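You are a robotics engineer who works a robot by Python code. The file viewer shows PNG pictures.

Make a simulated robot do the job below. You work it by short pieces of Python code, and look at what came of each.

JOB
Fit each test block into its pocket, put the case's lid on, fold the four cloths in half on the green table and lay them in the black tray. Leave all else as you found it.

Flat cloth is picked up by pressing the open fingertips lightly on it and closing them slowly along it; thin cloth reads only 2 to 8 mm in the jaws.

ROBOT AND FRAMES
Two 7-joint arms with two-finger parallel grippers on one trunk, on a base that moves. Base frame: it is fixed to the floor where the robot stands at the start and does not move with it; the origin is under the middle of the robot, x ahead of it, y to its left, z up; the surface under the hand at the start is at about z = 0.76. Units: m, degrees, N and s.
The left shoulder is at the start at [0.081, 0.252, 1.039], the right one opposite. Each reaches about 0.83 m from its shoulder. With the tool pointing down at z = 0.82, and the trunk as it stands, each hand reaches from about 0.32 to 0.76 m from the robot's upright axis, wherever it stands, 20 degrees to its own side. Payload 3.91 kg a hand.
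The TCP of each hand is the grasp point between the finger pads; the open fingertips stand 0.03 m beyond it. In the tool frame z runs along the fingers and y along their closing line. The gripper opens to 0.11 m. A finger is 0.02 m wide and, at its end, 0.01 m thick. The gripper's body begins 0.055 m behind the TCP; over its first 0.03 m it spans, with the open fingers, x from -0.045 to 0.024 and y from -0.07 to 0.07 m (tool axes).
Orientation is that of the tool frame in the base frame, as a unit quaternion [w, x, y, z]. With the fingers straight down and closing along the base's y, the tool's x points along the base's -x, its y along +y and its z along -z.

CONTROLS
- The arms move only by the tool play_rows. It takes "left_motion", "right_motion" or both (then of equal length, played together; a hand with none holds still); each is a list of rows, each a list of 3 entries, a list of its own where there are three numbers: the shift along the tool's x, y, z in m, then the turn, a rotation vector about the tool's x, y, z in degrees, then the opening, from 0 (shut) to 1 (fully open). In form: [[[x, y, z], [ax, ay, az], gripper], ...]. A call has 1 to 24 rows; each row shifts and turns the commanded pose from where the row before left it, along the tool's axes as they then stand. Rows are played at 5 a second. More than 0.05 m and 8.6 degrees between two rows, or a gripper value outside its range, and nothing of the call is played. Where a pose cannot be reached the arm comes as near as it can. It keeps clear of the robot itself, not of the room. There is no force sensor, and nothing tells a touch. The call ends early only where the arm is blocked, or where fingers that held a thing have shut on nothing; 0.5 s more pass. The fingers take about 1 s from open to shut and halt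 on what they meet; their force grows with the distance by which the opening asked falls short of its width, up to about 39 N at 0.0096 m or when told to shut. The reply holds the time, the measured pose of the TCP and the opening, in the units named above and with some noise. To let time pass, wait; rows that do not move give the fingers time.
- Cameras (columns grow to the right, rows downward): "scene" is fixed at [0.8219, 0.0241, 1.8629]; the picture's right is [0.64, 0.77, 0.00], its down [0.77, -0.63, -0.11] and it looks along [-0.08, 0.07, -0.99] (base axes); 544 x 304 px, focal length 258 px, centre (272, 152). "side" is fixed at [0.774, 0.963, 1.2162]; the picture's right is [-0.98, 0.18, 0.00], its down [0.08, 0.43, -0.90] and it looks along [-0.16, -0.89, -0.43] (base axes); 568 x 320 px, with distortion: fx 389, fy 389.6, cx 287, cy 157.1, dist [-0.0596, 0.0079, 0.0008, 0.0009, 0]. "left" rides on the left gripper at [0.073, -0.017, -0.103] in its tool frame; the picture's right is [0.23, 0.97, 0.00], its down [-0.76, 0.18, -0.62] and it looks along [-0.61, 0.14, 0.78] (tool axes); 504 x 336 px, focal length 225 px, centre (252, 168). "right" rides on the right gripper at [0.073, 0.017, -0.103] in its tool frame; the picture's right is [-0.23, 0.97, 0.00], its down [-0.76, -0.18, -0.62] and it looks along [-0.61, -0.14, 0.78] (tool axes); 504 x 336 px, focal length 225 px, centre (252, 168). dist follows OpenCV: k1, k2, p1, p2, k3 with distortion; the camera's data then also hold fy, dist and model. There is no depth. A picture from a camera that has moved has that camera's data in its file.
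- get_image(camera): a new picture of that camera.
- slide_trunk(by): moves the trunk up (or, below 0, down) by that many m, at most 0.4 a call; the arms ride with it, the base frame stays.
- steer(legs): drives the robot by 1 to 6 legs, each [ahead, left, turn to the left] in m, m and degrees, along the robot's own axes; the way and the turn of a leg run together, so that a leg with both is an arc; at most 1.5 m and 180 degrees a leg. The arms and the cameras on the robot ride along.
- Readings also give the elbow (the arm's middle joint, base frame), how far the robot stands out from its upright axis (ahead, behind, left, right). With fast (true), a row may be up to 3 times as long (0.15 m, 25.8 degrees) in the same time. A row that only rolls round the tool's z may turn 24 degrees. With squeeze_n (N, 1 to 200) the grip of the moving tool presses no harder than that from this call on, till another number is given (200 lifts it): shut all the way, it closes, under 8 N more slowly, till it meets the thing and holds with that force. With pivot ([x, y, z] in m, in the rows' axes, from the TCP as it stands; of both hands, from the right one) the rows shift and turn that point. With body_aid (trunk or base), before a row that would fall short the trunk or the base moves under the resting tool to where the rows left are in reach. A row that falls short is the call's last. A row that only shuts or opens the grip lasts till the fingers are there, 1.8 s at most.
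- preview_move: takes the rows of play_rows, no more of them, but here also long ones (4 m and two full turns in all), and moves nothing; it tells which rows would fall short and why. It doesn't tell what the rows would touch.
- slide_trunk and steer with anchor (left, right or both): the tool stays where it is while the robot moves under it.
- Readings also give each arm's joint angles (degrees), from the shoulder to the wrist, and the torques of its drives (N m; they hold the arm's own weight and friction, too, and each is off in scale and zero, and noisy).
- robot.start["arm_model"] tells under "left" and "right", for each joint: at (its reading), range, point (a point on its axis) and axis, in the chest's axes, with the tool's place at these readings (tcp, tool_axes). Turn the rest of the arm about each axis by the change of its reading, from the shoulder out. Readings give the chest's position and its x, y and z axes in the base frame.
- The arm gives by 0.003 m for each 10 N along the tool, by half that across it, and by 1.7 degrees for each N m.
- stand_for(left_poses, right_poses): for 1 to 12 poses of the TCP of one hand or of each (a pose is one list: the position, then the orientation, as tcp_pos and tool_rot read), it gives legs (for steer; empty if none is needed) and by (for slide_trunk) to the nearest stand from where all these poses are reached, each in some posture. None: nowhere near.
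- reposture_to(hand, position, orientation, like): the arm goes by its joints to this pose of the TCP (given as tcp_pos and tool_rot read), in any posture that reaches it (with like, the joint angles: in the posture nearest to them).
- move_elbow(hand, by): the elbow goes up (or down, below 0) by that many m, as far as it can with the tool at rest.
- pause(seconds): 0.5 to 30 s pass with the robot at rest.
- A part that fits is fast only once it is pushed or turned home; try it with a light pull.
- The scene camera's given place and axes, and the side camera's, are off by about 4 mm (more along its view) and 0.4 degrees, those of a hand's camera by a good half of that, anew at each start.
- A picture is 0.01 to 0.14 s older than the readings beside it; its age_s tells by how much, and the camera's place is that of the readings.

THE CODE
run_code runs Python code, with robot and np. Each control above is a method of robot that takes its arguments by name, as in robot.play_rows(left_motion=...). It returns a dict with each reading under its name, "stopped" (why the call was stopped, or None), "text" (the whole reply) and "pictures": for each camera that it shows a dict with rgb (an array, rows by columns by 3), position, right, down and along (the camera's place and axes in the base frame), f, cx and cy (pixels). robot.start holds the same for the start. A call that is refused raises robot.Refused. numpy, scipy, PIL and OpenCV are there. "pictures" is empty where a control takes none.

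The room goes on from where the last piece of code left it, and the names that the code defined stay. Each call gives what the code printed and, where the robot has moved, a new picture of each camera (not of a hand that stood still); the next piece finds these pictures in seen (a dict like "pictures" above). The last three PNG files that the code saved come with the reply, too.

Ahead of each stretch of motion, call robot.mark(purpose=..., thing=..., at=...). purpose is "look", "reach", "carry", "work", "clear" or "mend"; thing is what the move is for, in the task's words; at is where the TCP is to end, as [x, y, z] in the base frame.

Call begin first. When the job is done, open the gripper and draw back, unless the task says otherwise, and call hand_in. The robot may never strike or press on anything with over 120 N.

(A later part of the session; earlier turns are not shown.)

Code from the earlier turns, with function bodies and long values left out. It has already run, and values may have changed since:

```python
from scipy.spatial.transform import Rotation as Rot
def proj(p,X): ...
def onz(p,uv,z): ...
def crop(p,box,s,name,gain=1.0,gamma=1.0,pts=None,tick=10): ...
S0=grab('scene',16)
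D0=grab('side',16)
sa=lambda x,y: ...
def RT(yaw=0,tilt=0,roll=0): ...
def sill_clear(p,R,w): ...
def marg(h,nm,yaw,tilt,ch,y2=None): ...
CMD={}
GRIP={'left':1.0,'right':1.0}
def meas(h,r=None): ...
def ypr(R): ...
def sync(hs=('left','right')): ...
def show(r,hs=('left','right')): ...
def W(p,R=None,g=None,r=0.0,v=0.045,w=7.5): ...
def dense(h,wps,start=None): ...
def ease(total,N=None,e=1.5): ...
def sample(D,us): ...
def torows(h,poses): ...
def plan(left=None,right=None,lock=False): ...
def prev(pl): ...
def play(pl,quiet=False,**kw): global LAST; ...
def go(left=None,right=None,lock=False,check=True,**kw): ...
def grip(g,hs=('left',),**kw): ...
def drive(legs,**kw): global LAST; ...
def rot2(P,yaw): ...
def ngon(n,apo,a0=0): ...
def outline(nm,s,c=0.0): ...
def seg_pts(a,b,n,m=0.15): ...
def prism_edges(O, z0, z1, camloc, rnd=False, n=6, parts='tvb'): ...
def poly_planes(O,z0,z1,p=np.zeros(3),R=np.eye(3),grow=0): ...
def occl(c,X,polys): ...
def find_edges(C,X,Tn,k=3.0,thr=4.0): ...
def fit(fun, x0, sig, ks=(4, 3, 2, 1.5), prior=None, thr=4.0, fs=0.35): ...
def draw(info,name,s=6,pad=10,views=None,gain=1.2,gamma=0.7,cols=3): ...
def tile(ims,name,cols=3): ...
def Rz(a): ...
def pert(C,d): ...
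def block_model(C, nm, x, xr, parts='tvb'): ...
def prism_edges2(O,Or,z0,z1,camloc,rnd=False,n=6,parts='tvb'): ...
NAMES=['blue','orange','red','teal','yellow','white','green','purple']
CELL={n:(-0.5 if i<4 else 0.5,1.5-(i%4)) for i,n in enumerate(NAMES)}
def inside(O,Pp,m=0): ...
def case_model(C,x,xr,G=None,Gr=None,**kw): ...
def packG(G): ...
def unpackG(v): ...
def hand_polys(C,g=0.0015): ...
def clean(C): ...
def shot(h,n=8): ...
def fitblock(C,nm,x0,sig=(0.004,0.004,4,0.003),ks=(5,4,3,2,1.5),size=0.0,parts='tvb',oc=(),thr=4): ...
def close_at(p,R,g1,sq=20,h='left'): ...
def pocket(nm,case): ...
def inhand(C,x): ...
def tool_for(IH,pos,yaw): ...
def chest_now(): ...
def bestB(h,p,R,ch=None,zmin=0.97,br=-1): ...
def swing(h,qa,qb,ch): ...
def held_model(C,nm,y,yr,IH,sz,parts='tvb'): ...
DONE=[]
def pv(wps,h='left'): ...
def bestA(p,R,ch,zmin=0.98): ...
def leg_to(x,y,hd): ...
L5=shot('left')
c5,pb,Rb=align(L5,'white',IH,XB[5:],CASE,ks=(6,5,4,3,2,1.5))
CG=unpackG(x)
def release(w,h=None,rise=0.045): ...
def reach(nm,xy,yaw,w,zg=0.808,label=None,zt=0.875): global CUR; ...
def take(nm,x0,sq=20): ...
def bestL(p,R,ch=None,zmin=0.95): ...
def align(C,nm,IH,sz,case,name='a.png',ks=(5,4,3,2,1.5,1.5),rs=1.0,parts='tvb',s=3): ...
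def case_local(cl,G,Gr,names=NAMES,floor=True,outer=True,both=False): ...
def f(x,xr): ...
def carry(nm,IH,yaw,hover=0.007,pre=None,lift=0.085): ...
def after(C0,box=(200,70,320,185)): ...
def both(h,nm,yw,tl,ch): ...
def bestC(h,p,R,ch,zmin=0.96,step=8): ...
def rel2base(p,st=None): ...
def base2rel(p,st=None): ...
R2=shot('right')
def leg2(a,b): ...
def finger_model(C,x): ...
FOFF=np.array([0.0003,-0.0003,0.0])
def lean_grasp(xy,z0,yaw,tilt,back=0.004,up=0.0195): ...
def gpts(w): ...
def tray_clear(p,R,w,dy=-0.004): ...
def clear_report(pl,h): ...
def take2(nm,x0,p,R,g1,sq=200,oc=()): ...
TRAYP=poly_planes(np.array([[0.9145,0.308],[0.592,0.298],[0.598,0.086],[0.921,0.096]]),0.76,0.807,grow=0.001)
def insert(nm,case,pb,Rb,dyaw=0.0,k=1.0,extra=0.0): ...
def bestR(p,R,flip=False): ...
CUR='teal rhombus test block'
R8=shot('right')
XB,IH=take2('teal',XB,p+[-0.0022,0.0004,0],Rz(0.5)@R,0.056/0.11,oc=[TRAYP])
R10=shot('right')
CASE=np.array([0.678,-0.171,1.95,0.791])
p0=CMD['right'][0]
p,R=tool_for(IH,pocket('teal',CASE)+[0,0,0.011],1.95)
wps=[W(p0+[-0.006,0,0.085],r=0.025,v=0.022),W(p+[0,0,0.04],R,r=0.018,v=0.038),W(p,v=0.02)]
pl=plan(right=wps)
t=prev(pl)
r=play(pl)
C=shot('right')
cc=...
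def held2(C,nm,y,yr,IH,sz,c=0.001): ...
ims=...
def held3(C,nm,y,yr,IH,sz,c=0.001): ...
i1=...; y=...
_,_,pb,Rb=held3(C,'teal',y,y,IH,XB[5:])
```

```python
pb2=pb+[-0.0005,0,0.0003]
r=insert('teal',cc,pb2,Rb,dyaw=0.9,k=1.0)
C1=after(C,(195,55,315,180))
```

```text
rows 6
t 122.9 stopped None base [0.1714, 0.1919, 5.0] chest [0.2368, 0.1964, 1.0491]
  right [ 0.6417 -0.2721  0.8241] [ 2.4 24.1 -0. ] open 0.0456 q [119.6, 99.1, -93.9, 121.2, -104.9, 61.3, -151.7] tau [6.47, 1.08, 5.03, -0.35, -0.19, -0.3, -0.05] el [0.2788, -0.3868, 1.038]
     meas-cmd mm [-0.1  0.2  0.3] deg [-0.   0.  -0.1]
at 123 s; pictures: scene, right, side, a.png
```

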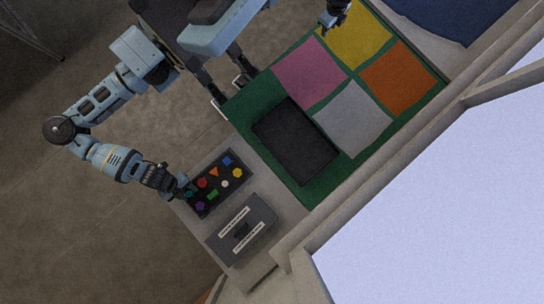

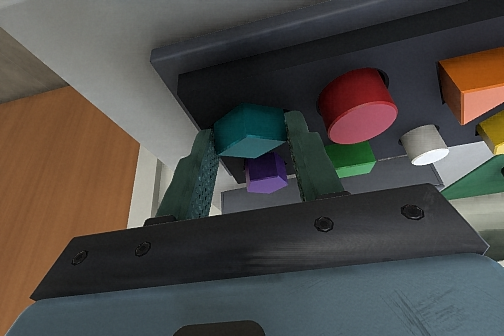

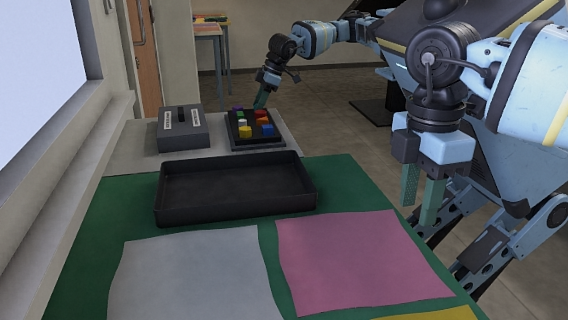

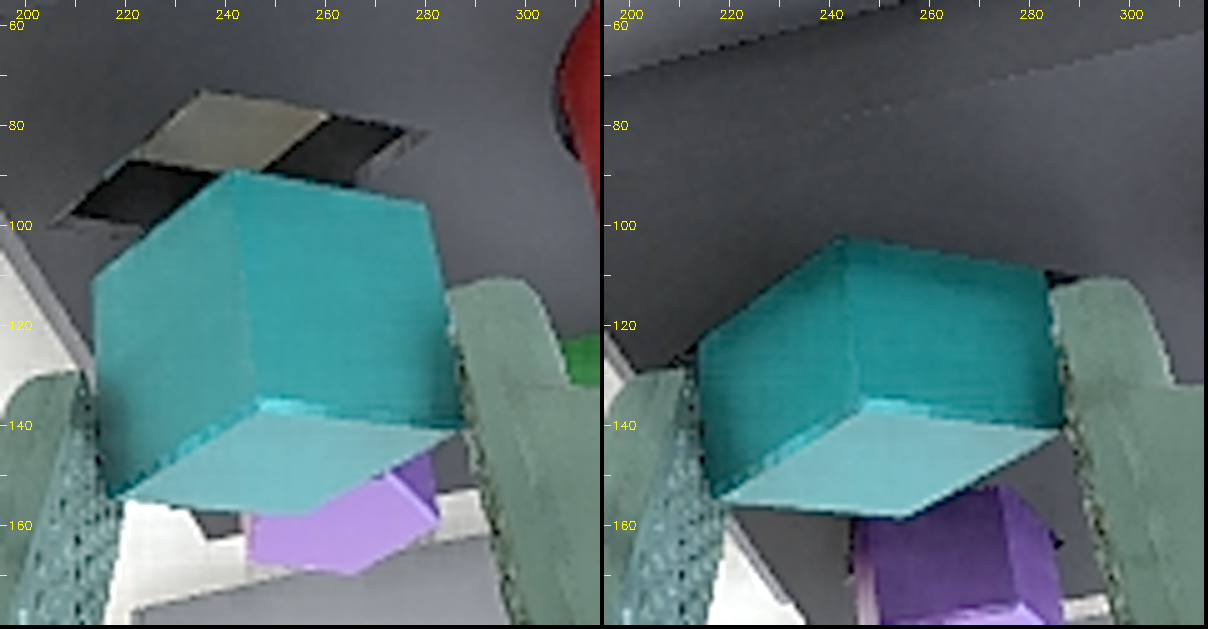

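```python
DONE.append('teal'); R11=C1; CASE=cc.copy()
def box_model(C,x,xr,n=14,parts='tvb'):
    R=Rz(x[2]); cl=Rz(xr[2]).T@(C['position']-np.r_[xr[:2],xr[3]])
    X,Tn=prism_edges2(outline('box',x[5:7]),outline('box',xr[5:7]),0,x[4],cl,False,n=n,parts=parts)
    return X@R.T+np.r_[x[:2],x[3]],Tn@R.T
LID0=np.array([0.894,-0.192,5.0,0.761,0.048,0.070,0.139])
x,info=fit(lambda x,xr:[(C_,*box_model(C_,x,xr),[]) for C_ in(S0,D0)],LID0,[0.004,0.004,2,0.002,0.003,0.003,0.003],ks=(3,2,1.5,1.2)); print('fixed',x,info['rms']); LF=x
ims=draw(info,None,5)
x0=LF.copy(); x0[1]-=0.004
x,info=fit(lambda x,xr:[(C_,*box_model(C_,x,xr),hand_polys(C_,0.003)) for C_ in(R2,R8)],x0,[0.004,0.004,2,0.002,0.003,0.003,0.003],ks=(7,5,4,3,2,1.5)); print('right',x,info['rms']); LR=x
ims+=draw(info,None,3); tile(ims,'a.png',2)
crop(R2,(260,70,380,165),9,'b.png',1.8,0.6)
crop(R8,(0,150,80,220),9,'c.png',1.8,0.6)
```

```text
fixed [ 0.8941 -0.194   5.0299  0.7619  0.0464  0.0712  0.1382] 0.18804819432405595
right [ 0.8925 -0.1993  5.1392  0.7622  0.0465  0.0725  0.1378] 0.27985835450991087
at 123 s; pictures: a.png, b.png, c.png
```

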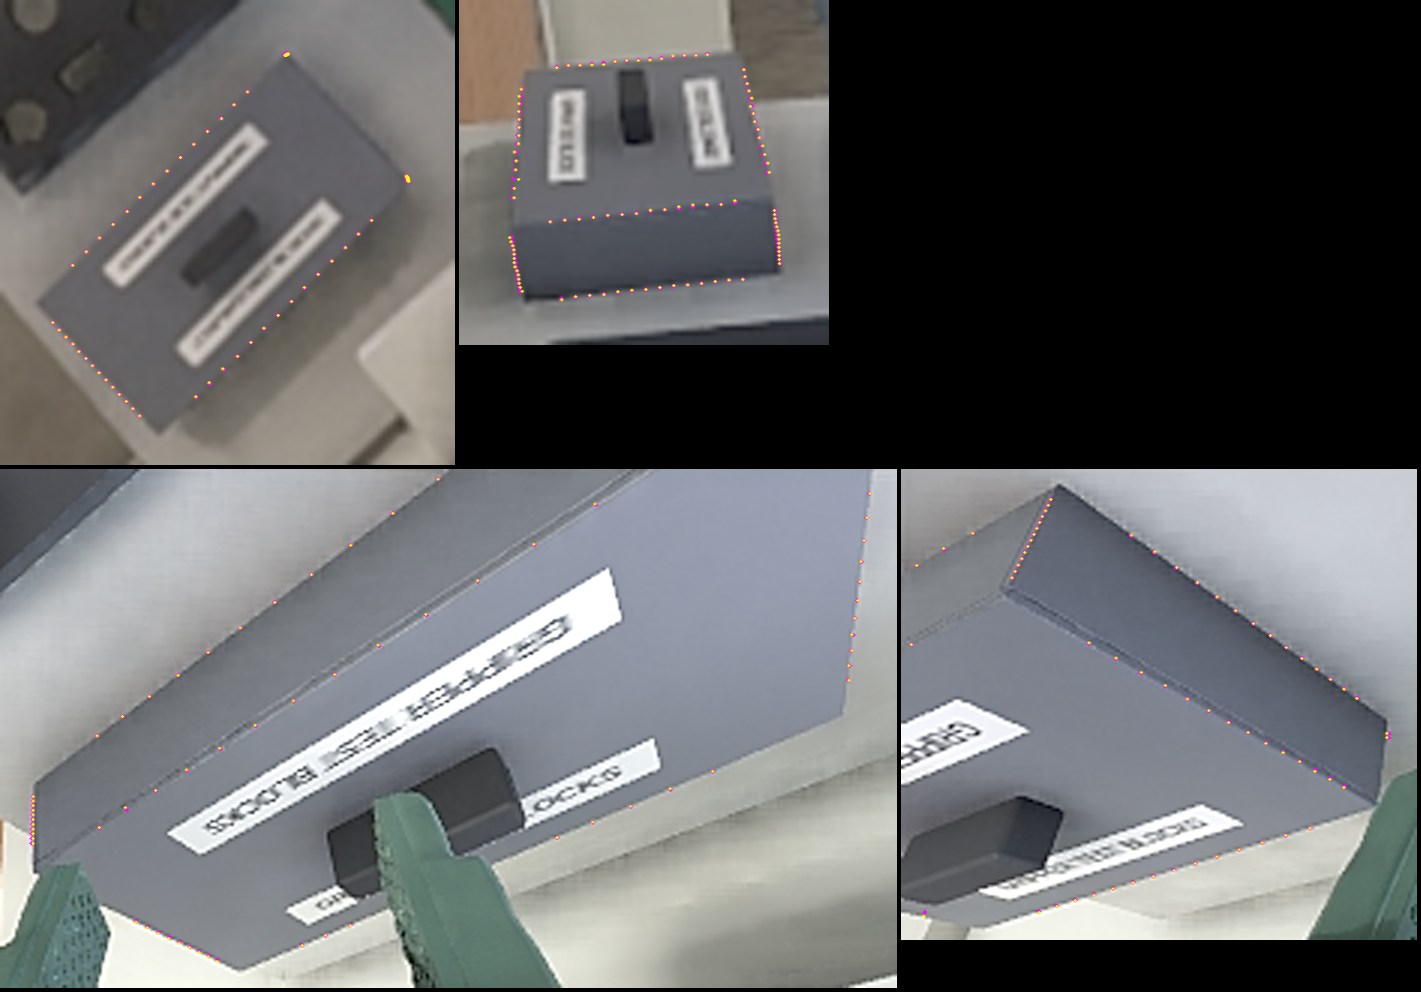

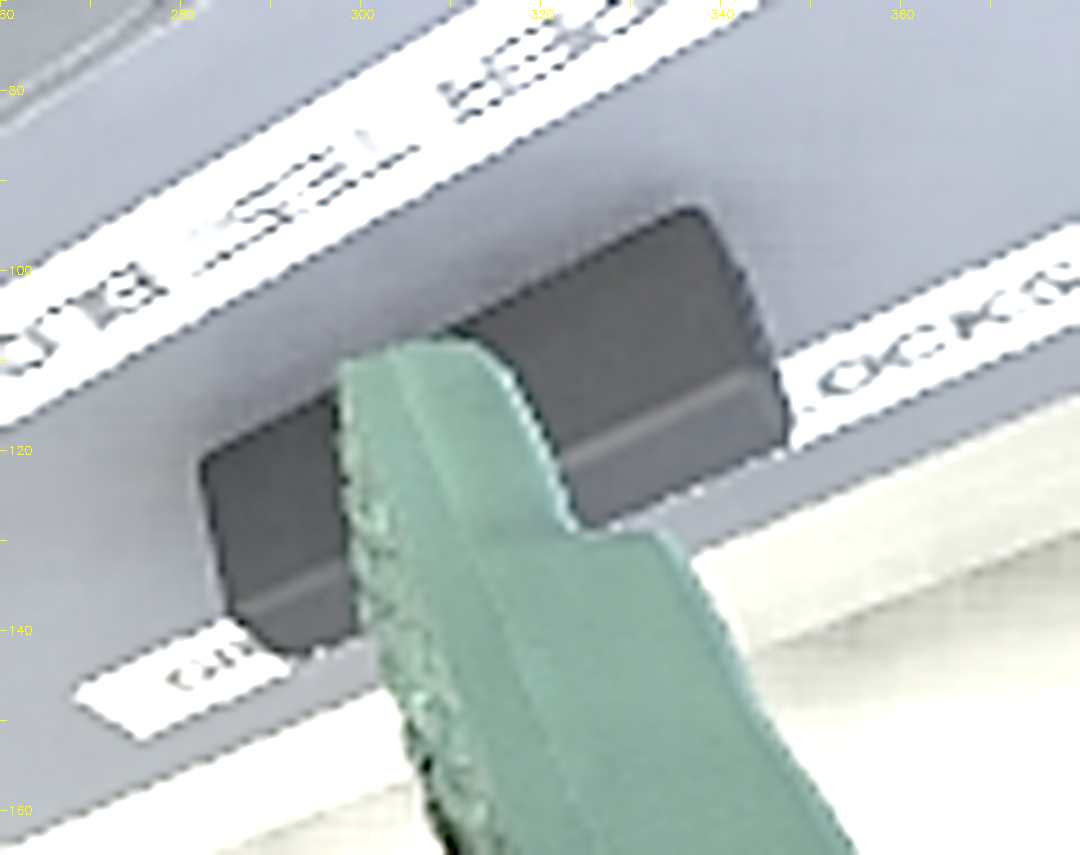

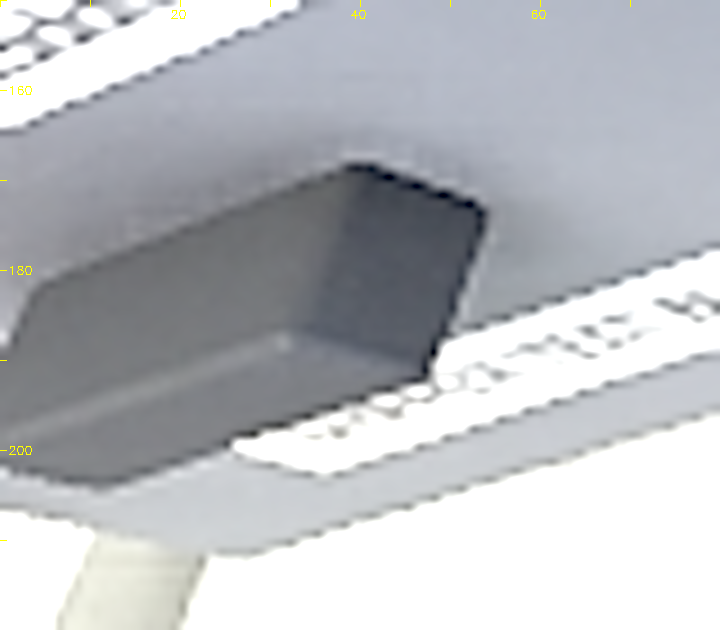

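```python
def lid_local(cl,G,Gr,body=True):
    # G: hx,hy,H, handle hx,hy,hh, label cx,hx,hy ; origin centre of lid top
    X=[];Tn=[]
    if body:
        p_,t_=prism_edges2(outline('box',G[0:2]),outline('box',Gr[0:2]),-G[2],0,cl,False,n=16); X.append(p_);Tn.append(t_)
    p_,t_=prism_edges2(outline('box',G[3:5]),outline('box',Gr[3:5]),0,G[5],cl,False,n=5,parts='b'); X.append(p_);Tn.append(t_)
    for s in(1,-1):
        O=np.c_[outline('box',G[7:9])+[s*G[6],0],np.full(4,0.0003)]
        for i in range(4): p_,t_=seg_pts(O[i],O[(i+1)%4],14 if i%2 else 6,0.08 if i%2 else 0.2); X.append(p_);Tn.append(t_)
    return np.vstack(X),np.vstack(Tn)
def lid_model(C,x,xr,G,Gr):
    R=Rz(x[2])@Rot.from_rotvec(np.radians([x[4],x[5],0])).as_matrix(); c=np.r_[x[:2],x[3]]
    X,Tn=lid_local(Rz(xr[2]).T@(C['position']-np.r_[xr[:2],xr[3]]),G,Gr)
    return C,X@R.T+c,Tn@R.T,hand_polys(C,0.003)+[poly_planes(outline('box',Gr[3:5]),0.002,Gr[5],np.r_[xr[:2],xr[3]],Rz(xr[2]),-0.0005)]
lab=np.array([onz(S0,sa(*a),0.8085) for a in[(828,724),(862,760),(597,1025),(562,990)]]); print(rot2(lab[:,:2]-LF[:2],-LF[2]))
LG=np.array([0.072,0.138,0.0465,0.009,0.036,0.026,0.043,0.011,0.082])
views=[S0,D0,R2,R8]; ps_=[np.r_[LF[:3],0.8083,0,0]]*2+[np.r_[LR[:3],0.8087,0,0]]*2
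def f(x,xr): return [lid_model(C_,x[9+6*i:][:6],xr[9+6*i:][:6],x[:9],xr[:9]) for i,C_ in enumerate(views)]
x,info=fit(f,np.r_[LG,np.concatenate(ps_)],np.r_[[0.002]*9,[0.002,0.002,0.5,0.001,0.3,0.3]*4],ks=(4,3,2,1.5,1.2))
print(x[:9],info['rms']); print(x[9:].reshape(-1,6)); LG=x[:9]; ims=draw(info,None,3); tile(ims[2:],'a.png',2)
```

```text
[[-0.0522  0.0815]
 [-0.0301  0.0813]
 [-0.03   -0.0818]
 [-0.0518 -0.0825]]
[0.0718 0.1379 0.0472 0.0071 0.0343 0.026  0.0418 0.0103 0.0805] 0.23035008695766016
[[ 0.8946 -0.1943  4.7869  0.8086 -0.0392 -0.0343]
 [ 0.8943 -0.1968  5.0628  0.8077 -0.0178  0.0863]
 [ 0.8923 -0.1992  4.9403  0.809  -0.1821 -0.4189]
 [ 0.8906 -0.1984  4.8642  0.8111 -0.4518 -0.121 ]]
at 123 s; pictures: a.png
```

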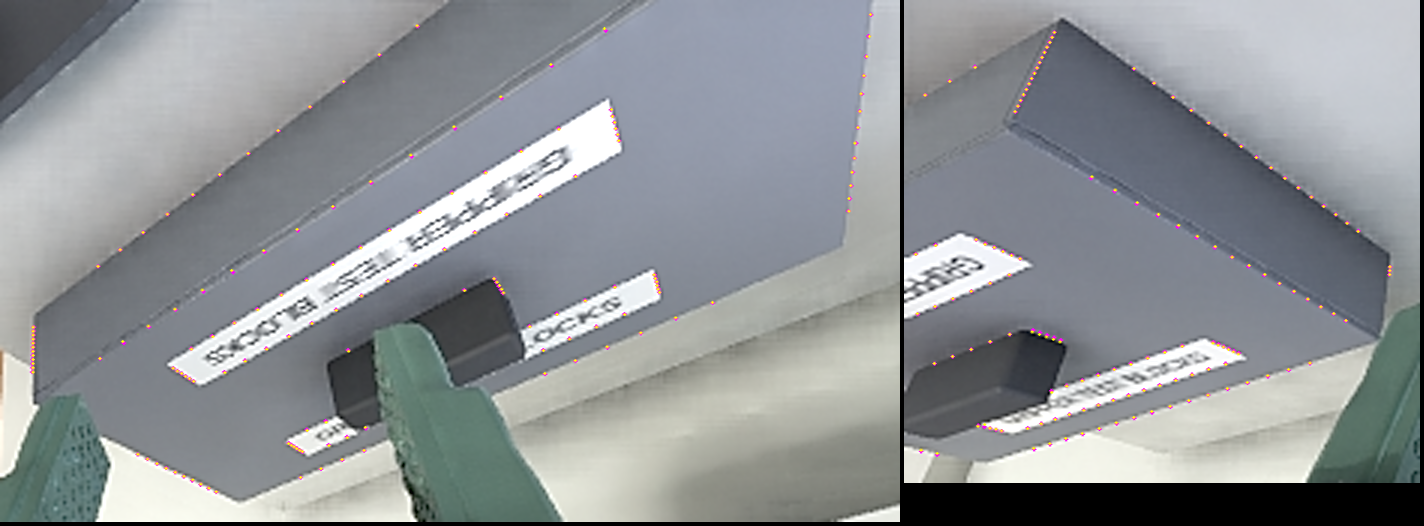

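```python
R=RT(-85.1,0); p=np.array([0.8912,-0.1988,0.841])-R@FOFF
p0=CMD['right'][0]
GRIP['right']=0.055/0.11
wps=[W(p0+[0,0,0.06],r=0.025,v=0.03),W(p+[0,0,0.05],R,0.042/0.11,r=0.025,w=8.2),W(p,v=0.02)]
pl=plan(right=wps); t=prev(pl); print(p,t,len(pl['right']), min(sill_clear(a,b,0.05) for a,b,g in pl['right']))
if 'every row' in t:
    release(0.055)
    CUR="case's lid"
    robot.mark(purpose='reach',thing=CUR,at=p.tolist())
    r=play(pl)
    C=shot('right')
    x,info=fit(lambda x,xr:[lid_model(C,x,xr,LG,LG)],[0.8912,-0.1988,4.9,0.81,0,0],[0.004,0.004,1,0.003,0.4,0.4],ks=(8,6,5,4,3,2,1.5)); print(x,info['rms'],info['sd']); draw(info,'a.png',3); XL=x
    print('lid in hand',C['Rt'].T@(np.r_[x[:2],x[3]]-C['tcp']),ypr(C['Rt']))
```

```text
[ 0.8915 -0.1991  0.841 ] every row is in reach 17 0.06184998599778968
rows 17
t 127.4 stopped None base [0.1714, 0.192, 5.0] chest [0.2363, 0.1964, 1.0505]
  right [ 0.8911 -0.199   0.8415] [-85.2   0.2  -0. ] open 0.0428 q [121.6, 32.4, -85.4, 30.0, -94.1, 90.3, -92.5] tau [23.09, -0.31, 2.11, -0.33, 0.01, -0.08, -0.1] el [0.5831, -0.1809, 1.0319]
     meas-cmd mm [-0.4  0.1  0.5] deg [-0.2 -0.  -0.1]
[ 0.8904 -0.1979  4.9486  0.8083 -0.6454 -0.1639] 0.49538844114620323 [0.0002 0.0001 0.1279 0.0002 0.3259 0.3305]
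lid in hand [ 0.     -0.0007  0.0329] [-85.186    0.0773   0.0831]
at 127 s; pictures: scene, right, side, a.png
```

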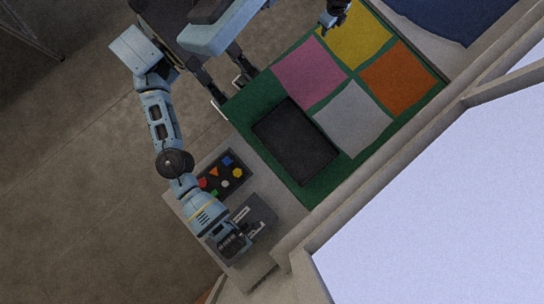

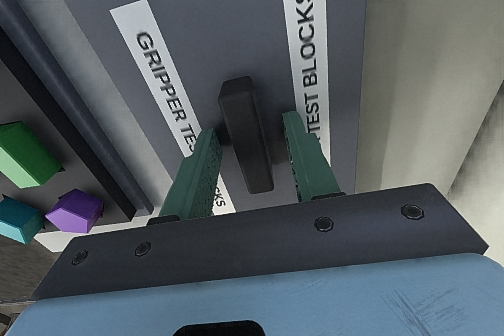

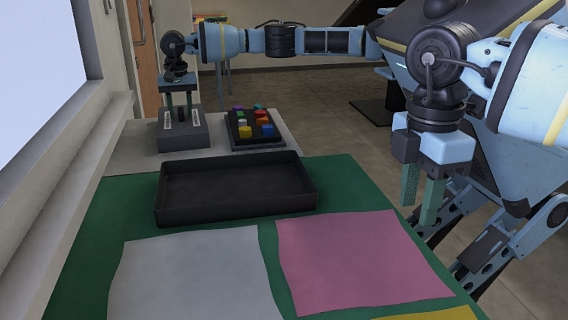

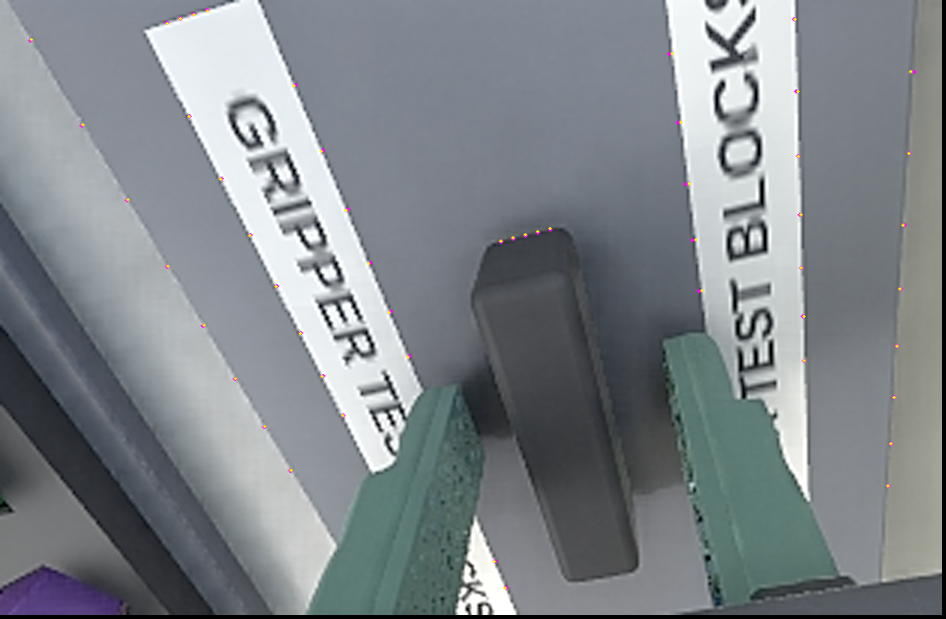

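```python
R12=C; S10=shot('scene',12); D10=shot('side',12)
BS=dict(blue=[0.015],orange=[0.0115],purple=[0.0159],yellow=[0.0171],red=[0.0191],white=[0.0125],green=[0.0099,0.0221],teal=[0.0138,0.0235])
def case_full(C,x,xr,dz=None,blocks=NAMES):
    R=Rz(x[2])@Rot.from_rotvec(np.radians([x[4],x[5],0])).as_matrix(); c=np.r_[x[:2],x[3]]; cl=Rz(xr[2]).T@(C['position']-np.r_[xr[:2],xr[3]])
    X=[];Tn=[]
    p_,t_=prism_edges2(outline('box',CG['ins']),outline('box',CG['ins']),-0.015,0,cl,False,n=24); X.append(p_);Tn.append(t_)
    oc=[]
    for i,nm in enumerate(NAMES):
        o=np.array(CELL[nm])*CG['pitch']; O=outline(nm,BS[nm])+o; h=0.022+(0 if dz is None else dz[i])
        if nm in blocks:
            p_,t_=prism_edges2(O,O,0,h,cl,nm in('red','white'),n=4,parts='t'); X.append(p_);Tn.append(t_)
        oc.append(poly_planes(O,0,0.0215,np.r_[xr[:2],xr[3]],Rz(xr[2]),-0.0008))
    return C,np.vstack(X)@R.T+c,np.vstack(Tn)@R.T,oc
ims=[]
for C_,x0 in((D10,[0.678,-0.167,2,0.792,0,0]),(R12,[0.677,-0.171,2,0.791,0,0]),(S10,[0.681,-0.164,2,0.792,0,0])):
    def f(x,xr):
        a=case_full(C_,x,xr,x[6:]); return [a[:3]+(a[3]+hand_polys(C_,0.003)+[poly_planes(outline('box',LG[:2]),-0.047,0,np.r_[XL[:2],XL[3]],Rz(XL[2]),0.003)],)]
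    x,info=fit(f,np.r_[x0,np.zeros(8)],[0.003,0.003,0.5,0.002,0.3,0.3]+[0.002 if C_ is not S10 else 0]*8,ks=(5,4,3,2,1.5) if C_ is R12 else (2,1.5,1.2))
    print(x[:6],dict(zip(NAMES,(x[6:]*1000).round(1))),info['rms'],info['sd'][:6]); ims+=draw(info,None,3 if C_ is R12 else 7)
    if C_ is D10: CD=x[:6]
    if C_ is S10: CS=x[:6]
    if C_ is R12: CR=x[:6]
tile(ims,'a.png')
```

```text
[ 0.6813 -0.1622  1.9053  0.7929  0.0214  0.2402] {'blue': np.float64(-0.1), 'orange': np.float64(-0.4), 'red': np.float64(-0.7), 'teal': np.float64(-1.3), 'yellow': np.float64(-0.7), 'white': np.float64(-0.5), 'green': np.float64(-1.0), 'purple': np.float64(-0.8)} 0.33131370061371646 [0.0002 0.0025 0.0857 0.001  0.1408 0.3035]
[ 0.6812 -0.1648  2.3773  0.7933 -1.0295 -1.1812] {'blue': np.float64(0.0), 'orange': np.float64(-0.0), 'red': np.float64(-0.0), 'teal': np.float64(0.1), 'yellow': np.float64(0.0), 'white': np.float64(0.0), 'green': np.float64(-0.0), 'purple': np.float64(-0.0)} 0.32194234875823535 [0.0015 0.001  0.3965 0.0017 0.408  0.4966]
[ 0.6786 -0.1652  2.3215  0.7858  0.8143 -0.0024] {'blue': np.float64(0.0), 'orange': np.float64(0.0), 'red': np.float64(0.0), 'teal': np.float64(0.0), 'yellow': np.float64(0.0), 'white': np.float64(0.0), 'green': np.float64(0.0), 'purple': np.float64(0.0)} 0.4197371307312662 [0.0005 0.0005 0.1951 0.0025 0.6603 0.2908]
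at 127 s; pictures: a.png
```

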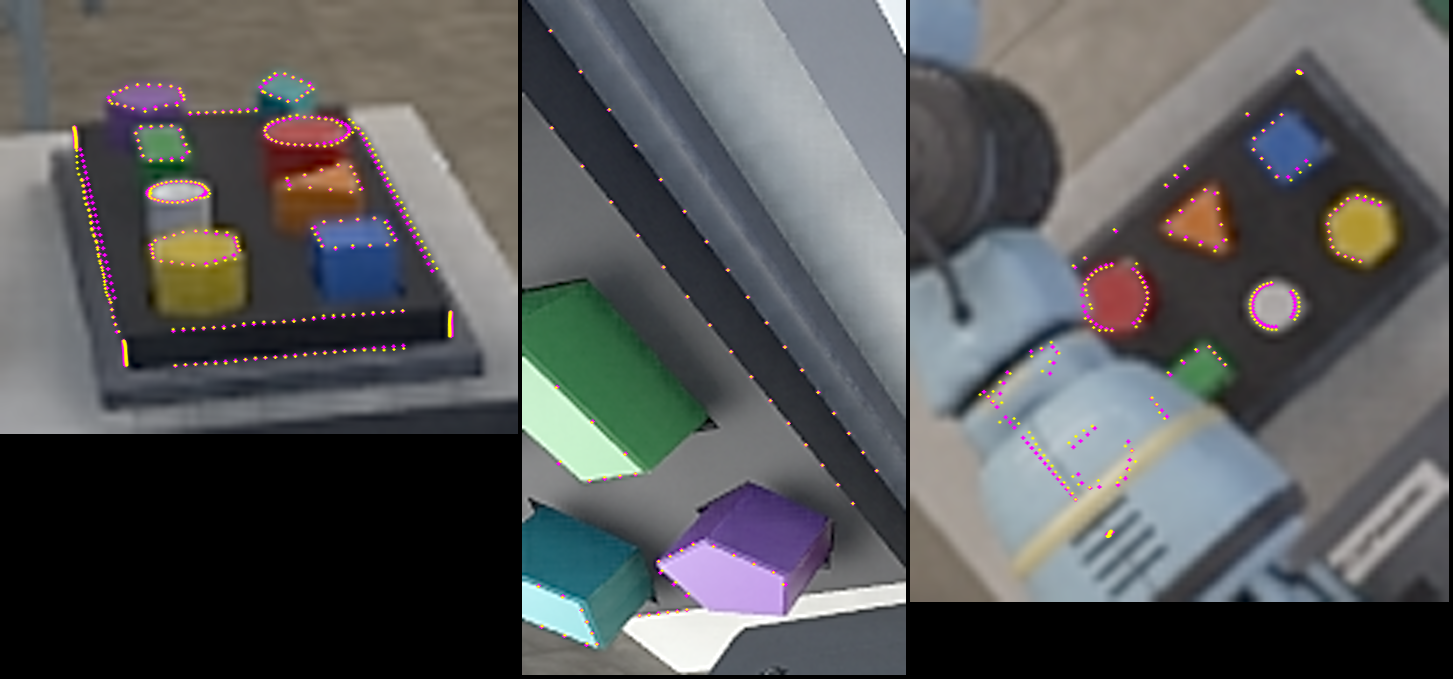

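```python
def base_model(C,x,xr):
    # base plate + insert + pockets; x: pose(4), base hx,hy,thickness
    X,Tn=case_model(C,x,xr,floor=False)
    X2,T2=box_model(C,np.r_[x[:3],x[3]-0.015-x[6],x[6],x[4:6]],np.r_[xr[:3],xr[3]-0.015-xr[6],xr[6],xr[4:6]],n=20)
    return C,np.vstack([X,X2]),np.vstack([Tn,T2]),hand_polys(C,0.003)+[poly_planes(outline('box',CG['ins']),-0.015,0,np.r_[xr[:2],xr[3]],Rz(xr[2]),-0.0005)][:0]
ims=[]
x,info=fit(lambda x,xr:[(L5,)+box_model(L5,x,xr,n=20)+(hand_polys(L5,0.004)+[poly_planes(outline('box',CG['ins']),-0.015,0,np.r_[c5[:2],c5[3]],Rz(c5[2]),0.001)],)],np.r_[c5[:3],c5[3]-0.029,0.014,0.076,0.142],[0.001,0.001,0.2,0.002,0.002,0.003,0.003],ks=(4,3,2,1.5)); print('base',x,x[3]+x[4]-c5[3],info['rms']); ims+=draw(info,None,2)
CF={}
for nm_,C_,x0 in(('scene',S0,[0.6805,-0.1635,2,0.7925]),('side',D0,[0.6813,-0.165,2,0.7925])):
    x,info=fit(lambda x,xr:[base_model(C_,x,xr)],np.r_[x0,0.0762,0.142,0.014],[0.003,0.003,0.5,0.0007,0.001,0.001,0.001],ks=(1.5,1.2,1.0),thr=3); print(nm_,x,info['rms'],info['sd']); ims+=draw(info,None,5); CF[nm_]=x
    x,info=fit(lambda x,xr:[lid_model(C_,x,xr,LG,LG)],[0.8944,-0.195,5,0.8085,0,0],[0.003,0.003,0.5,0.0007,0,0],ks=(1.5,1.2,1.0)); print('   lid',x,'lid-case',x[:4]-CF[nm_][:4])
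tile(ims,'a.png')
p,R=CMD['right']
r=close_at(p+[-0.0004,0.0005,-0.003],R,0.03/0.11,200,'right')
R13=shot('right')
XL,info=fit(lambda x,xr:[lid_model(R13,x,xr,LG,LG)],XL,[0.002,0.002,1,0.001,0.3,0.3],ks=(4,3,2,1.5)); print(XL,info['rms'])
LIH=R13['Rt'].T@(np.r_[XL[:2],XL[3]]-R13['tcp']); print(LIH,R13['tcp'],ypr(R13['Rt']))
```

```text
base [ 0.6774 -0.1701  1.8427  0.7629 -0.0016  0.0741  0.1523] -0.02958667074995669 0.32133347353927755
scene [ 0.6806 -0.1638  2.0931  0.7923  0.0768  0.1427  0.014 ] 0.371159129594845 [0.0002 0.0003 0.1369 0.0007 0.0004 0.0004 0.001 ]
   lid [ 0.8946 -0.1943  4.7924  0.8086  0.      0.    ] lid-case [ 0.2139 -0.0306  2.6993  0.0163]
side [ 0.6815 -0.161   2.2903  0.7934  0.0772  0.134   0.0158] 0.3515340287029792 [0.0002 0.0026 0.0851 0.001  0.0003 0.001  0.0006]
   lid [ 0.8943 -0.1967  5.0693  0.8078  0.      0.    ] lid-case [ 0.2128 -0.0356  2.7789  0.0144]
rows 2
t 128.0 stopped None base [0.1714, 0.192, 5.0] chest [0.2362, 0.1965, 1.0505]
  right [ 0.8905 -0.1984  0.8388] [-85.1   0.2  -0.1] open 0.0178 q [121.4, 32.5, -85.4, 30.3, -94.1, 90.2, -92.3] tau [22.11, -0.71, 2.03, -0.32, -0.02, -0.04, -0.08] el [0.5831, -0.1811, 1.0301]
     meas-cmd mm [-0.6  0.2  0.8] deg [-0.2  0.1  0. ]
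[ 0.8901 -0.1978  4.9032  0.8081 -0.4977 -0.0234] 0.4790104333436494
[-0.0008 -0.0005  0.0304] [ 0.8905 -0.1969  0.8385] [-85.1237   0.0865  -0.0082]
at 128 s; pictures: scene, right, side, a.png
```

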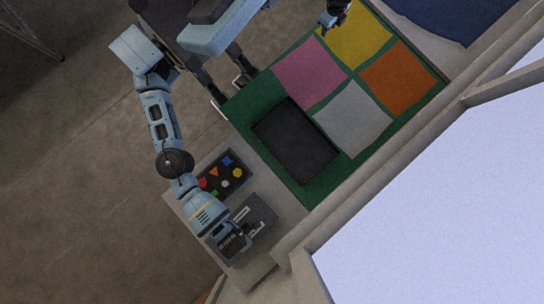

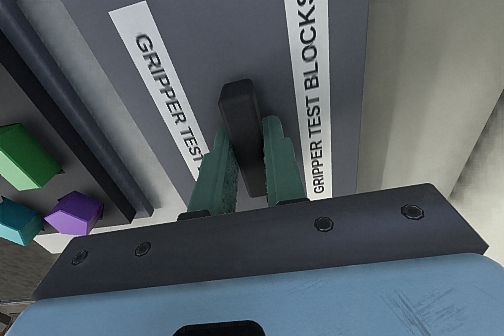

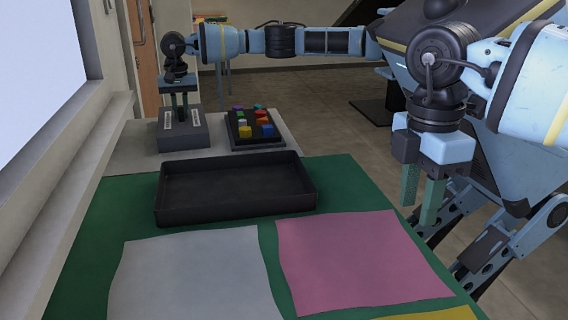

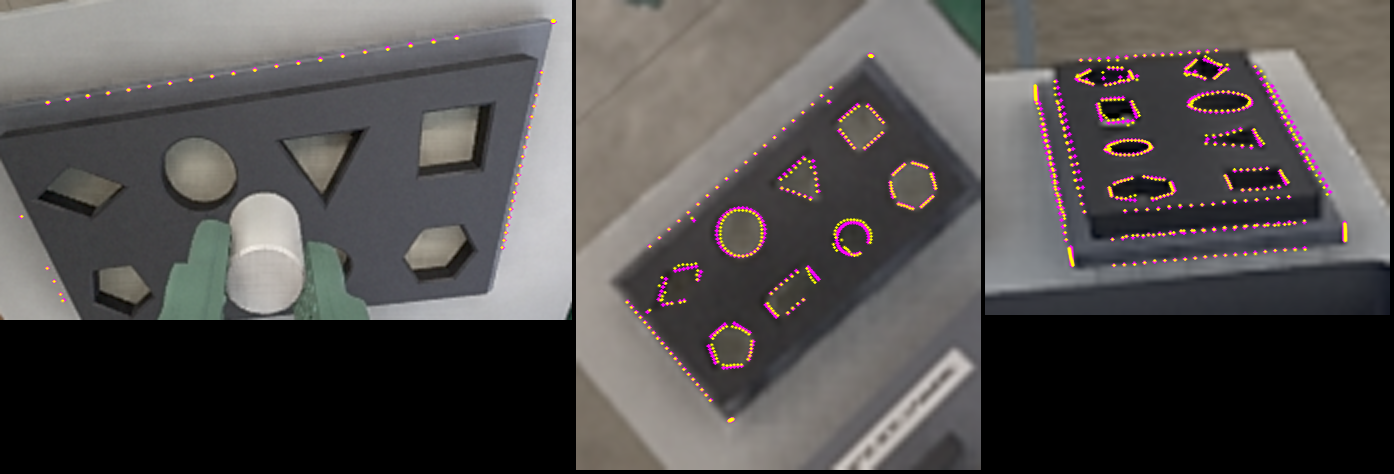

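```python
p0,R0_=CMD['right']
Rn=Rz(-2.85)@R0_; tgt=np.array([0.6768,-0.1685,0.8081+0.037])
lid0=np.r_[XL[:2],XL[3]]
pn=p0+(tgt-lid0)+ (R0_-Rn)@LIH
wps=[W(p0+[0,0,0.075],r=0.018,v=0.022),W(np.r_[pn[:2],p0[2]+0.075],Rn,r=0.015,v=0.033),W(pn,v=0.014)]
pl=plan(right=wps); t=prev(pl); print(pn,t); assert 'every row' in t
robot.mark(purpose='carry',thing=CUR,at=(pn-[0,0,0.022]).tolist())
r=play(pl)
R14=shot('right'); S11=shot('scene',16); D11=shot('side',16)
crop(S11,(165,130,275,235),9,'a.png',1.6,0.7); crop(D11,(205,70,305,160),10,'b.png',1.3,0.7)
```

```text
[ 0.6779 -0.1693  0.875 ] every row is in reach
rows 14
t 131.3 stopped None base [0.1714, 0.192, 5.0] chest [0.2368, 0.1964, 1.0496]
  right [ 0.6778 -0.1691  0.8752] [-87.7  -0.    0. ] open 0.0178 q [125.4, 72.5, -87.4, 109.1, -88.1, 93.9, -50.7] tau [14.08, -0.25, 5.71, -0.32, -0.05, -0.07, -0.05] el [0.428, -0.3502, 1.044]
     meas-cmd mm [-0.1  0.2  0.2] deg [0.  0.  0.2]
at 131 s; pictures: scene, right, side, a.png, b.png
```

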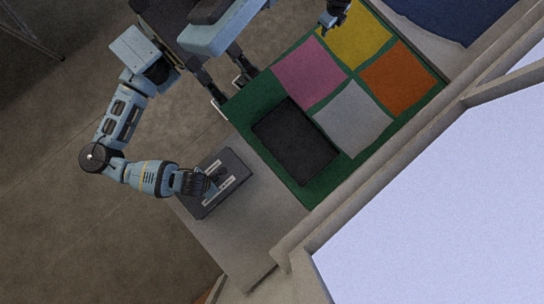

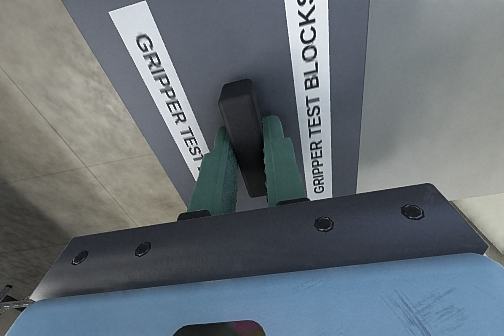

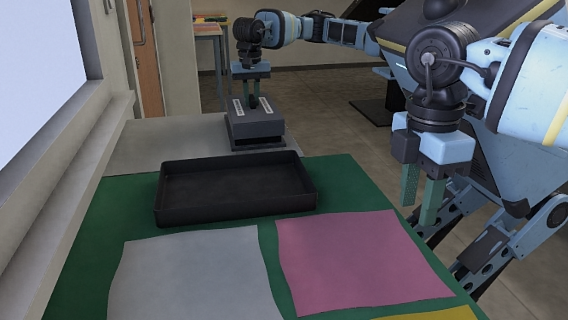

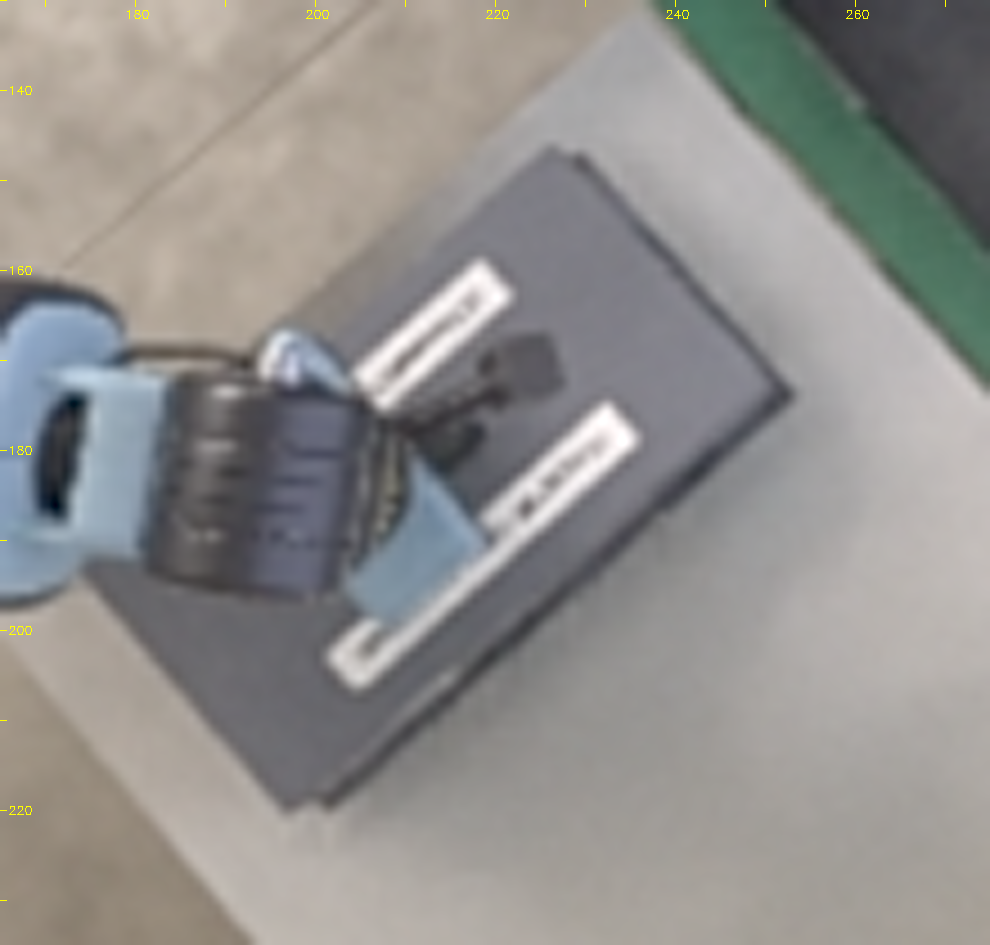

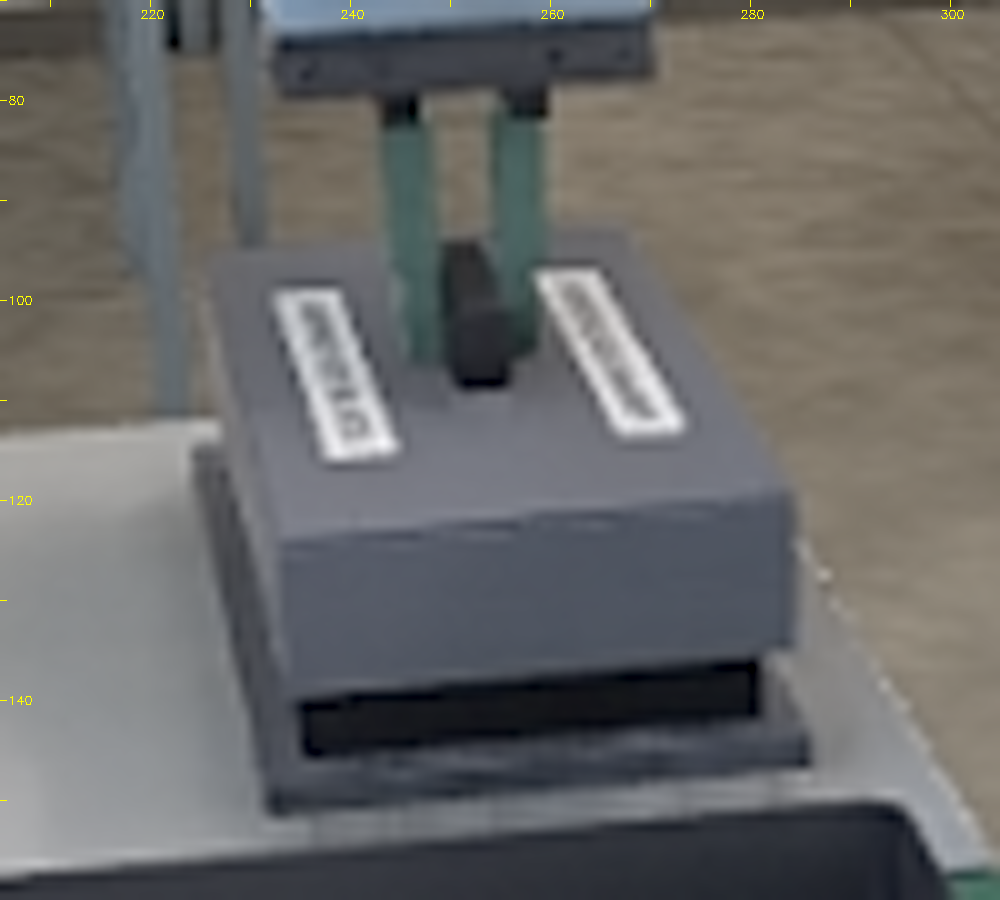

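```python
def mask_fit(C_,x0,sig,bad=None,ks=(2,1.5,1.2,1.0)):
    def f(x,xr):
        a=lid_model(C_,x,xr,LG,LG)
        if bad is not None:
            uv=proj(C_,lid_model(C_,xr,xr,LG,LG)[1]); m=~bad(uv); a=(a[0],a[1][m],a[2][m],a[3])
        return [a]
    return fit(f,x0,sig,ks=ks,thr=3)
bad=lambda uv:((uv[:,0]<221)&(uv[:,1]<199)&(uv[:,1]>165)&~((uv[:,0]>210)&(uv[:,1]<170)))
zt=R14['tcp'][2]-LIH[2]; print(R14['tcp'],zt)
xs,i1=mask_fit(S11,[0.6806,-0.1638,2.1,0.8086+0.0365,0,0],[0.003,0.003,0.5,0.001,0,0],bad); print('scene',xs,xs[:3]-CF['scene'][:3],i1['rms'],i1['sd'])
xd,i2=mask_fit(D11,[0.6815,-0.166,2.2,0.8078+0.0365,0,0],[0.003,0.003,0.5,0.001,0.5,0.5]); print('side',xd,xd[:3]-CF['side'][:3],i2['rms'],i2['sd'])
tile(draw(i1,None,9)+draw(i2,None,9),'a.png')
x,info=fit(lambda x,xr:[lid_model(R14,x,xr,LG,LG)],np.r_[R14['tcp']+R14['Rt']@LIH,0,0,0][[0,1,3,2,4,5]]+[0,0,2.3,0,0,0],[0.002,0.002,1,0.001,0.5,0.5],ks=(4,3,2,1.5)); print('hand',x,info['rms'])
```

```text
[ 0.6778 -0.1679  0.8749] 0.8444413353465032
scene [ 0.6784 -0.1634  2.4474  0.8456  0.      0.    ] [-0.0023  0.0003  0.3543] 0.176867608061515 [0.0004 0.0004 0.2098 0.0012 0.     0.    ]
side [ 0.6793 -0.1659  2.1881  0.8447  0.1948  0.3689] [-0.0022 -0.0049 -0.1022] 0.3026238497396528 [0.0002 0.0017 0.1194 0.0006 0.1359 0.2709]
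hand [ 0.6775 -0.1686  2.3224  0.8443 -0.2101  0.0001] 0.46538170391542716
at 131 s; pictures: a.png
```

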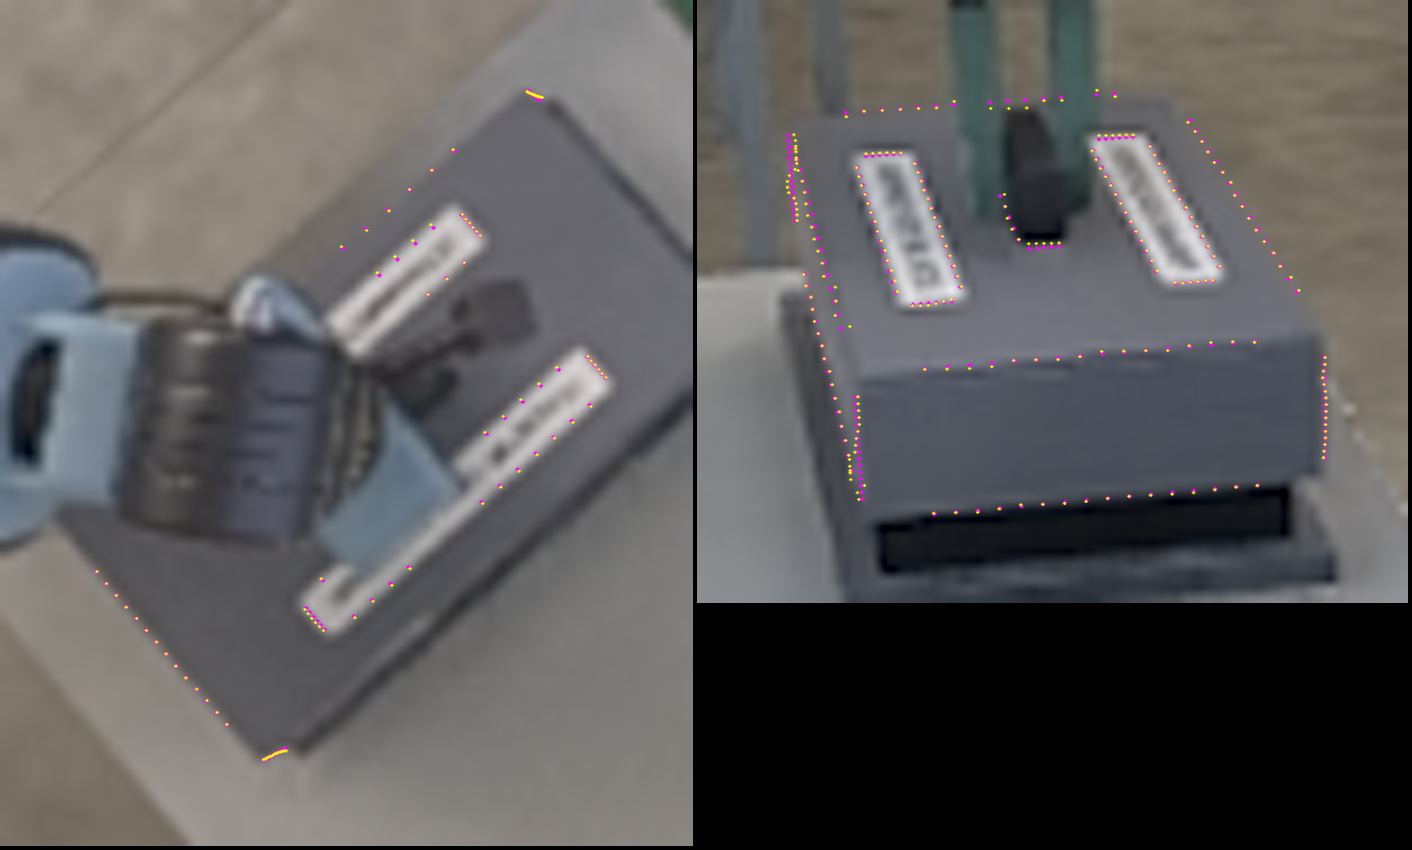

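```python
p,R=CMD['right']; pn=p+[0.0022,-0.0003,0]; Rn=Rz(-0.15)@R
robot.mark(purpose='work',thing=CUR,at=(pn-[0,0,0.022]).tolist())
r=play({'right':[(pn-[0,0,z],Rn,0.0) for z in(0.001,0.004,0.008,0.012,0.016,0.0195,0.0222)]})
R15=shot('right'); D12=shot('side',16)
print(R15['tcp'])
xd2,i2=mask_fit(D12,xd+[0.0022,0,0,-0.022,0,0],[0.003,0.002,0.5,0.002,0.5,0.5]); print('side',xd2,xd2-xd,i2['rms'])
crop(D12,(205,70,305,160),10,'b.png',1.3,0.7)
tile([crop(c_,(100,0,380,220),2,None,1.2,0.7) for c_ in(R14,R15)],'a.png')
```

```text
rows 7
t 133.7 stopped None base [0.1714, 0.1919, 5.0] chest [0.2368, 0.1964, 1.0496]
  right [ 0.6797 -0.1688  0.853 ] [-88.2   0.2  -0. ] open 0.0178 q [122.8, 72.3, -88.3, 109.0, -90.0, 91.1, -50.3] tau [13.66, 0.88, 5.42, -0.74, 0.02, -0.02, -0.15] el [0.429, -0.3492, 1.0382]
     meas-cmd mm [-0.4  0.8  0.2] deg [-0.2 -0.  -0.1]
[ 0.6796 -0.1674  0.8527]
side [ 0.6812 -0.1648  1.7702  0.8227 -0.0255  0.292 ] [ 0.0019  0.0012 -0.418  -0.022  -0.2202 -0.0769] 0.3576324519008482
at 134 s; pictures: scene, right, side, b.png, a.png
```

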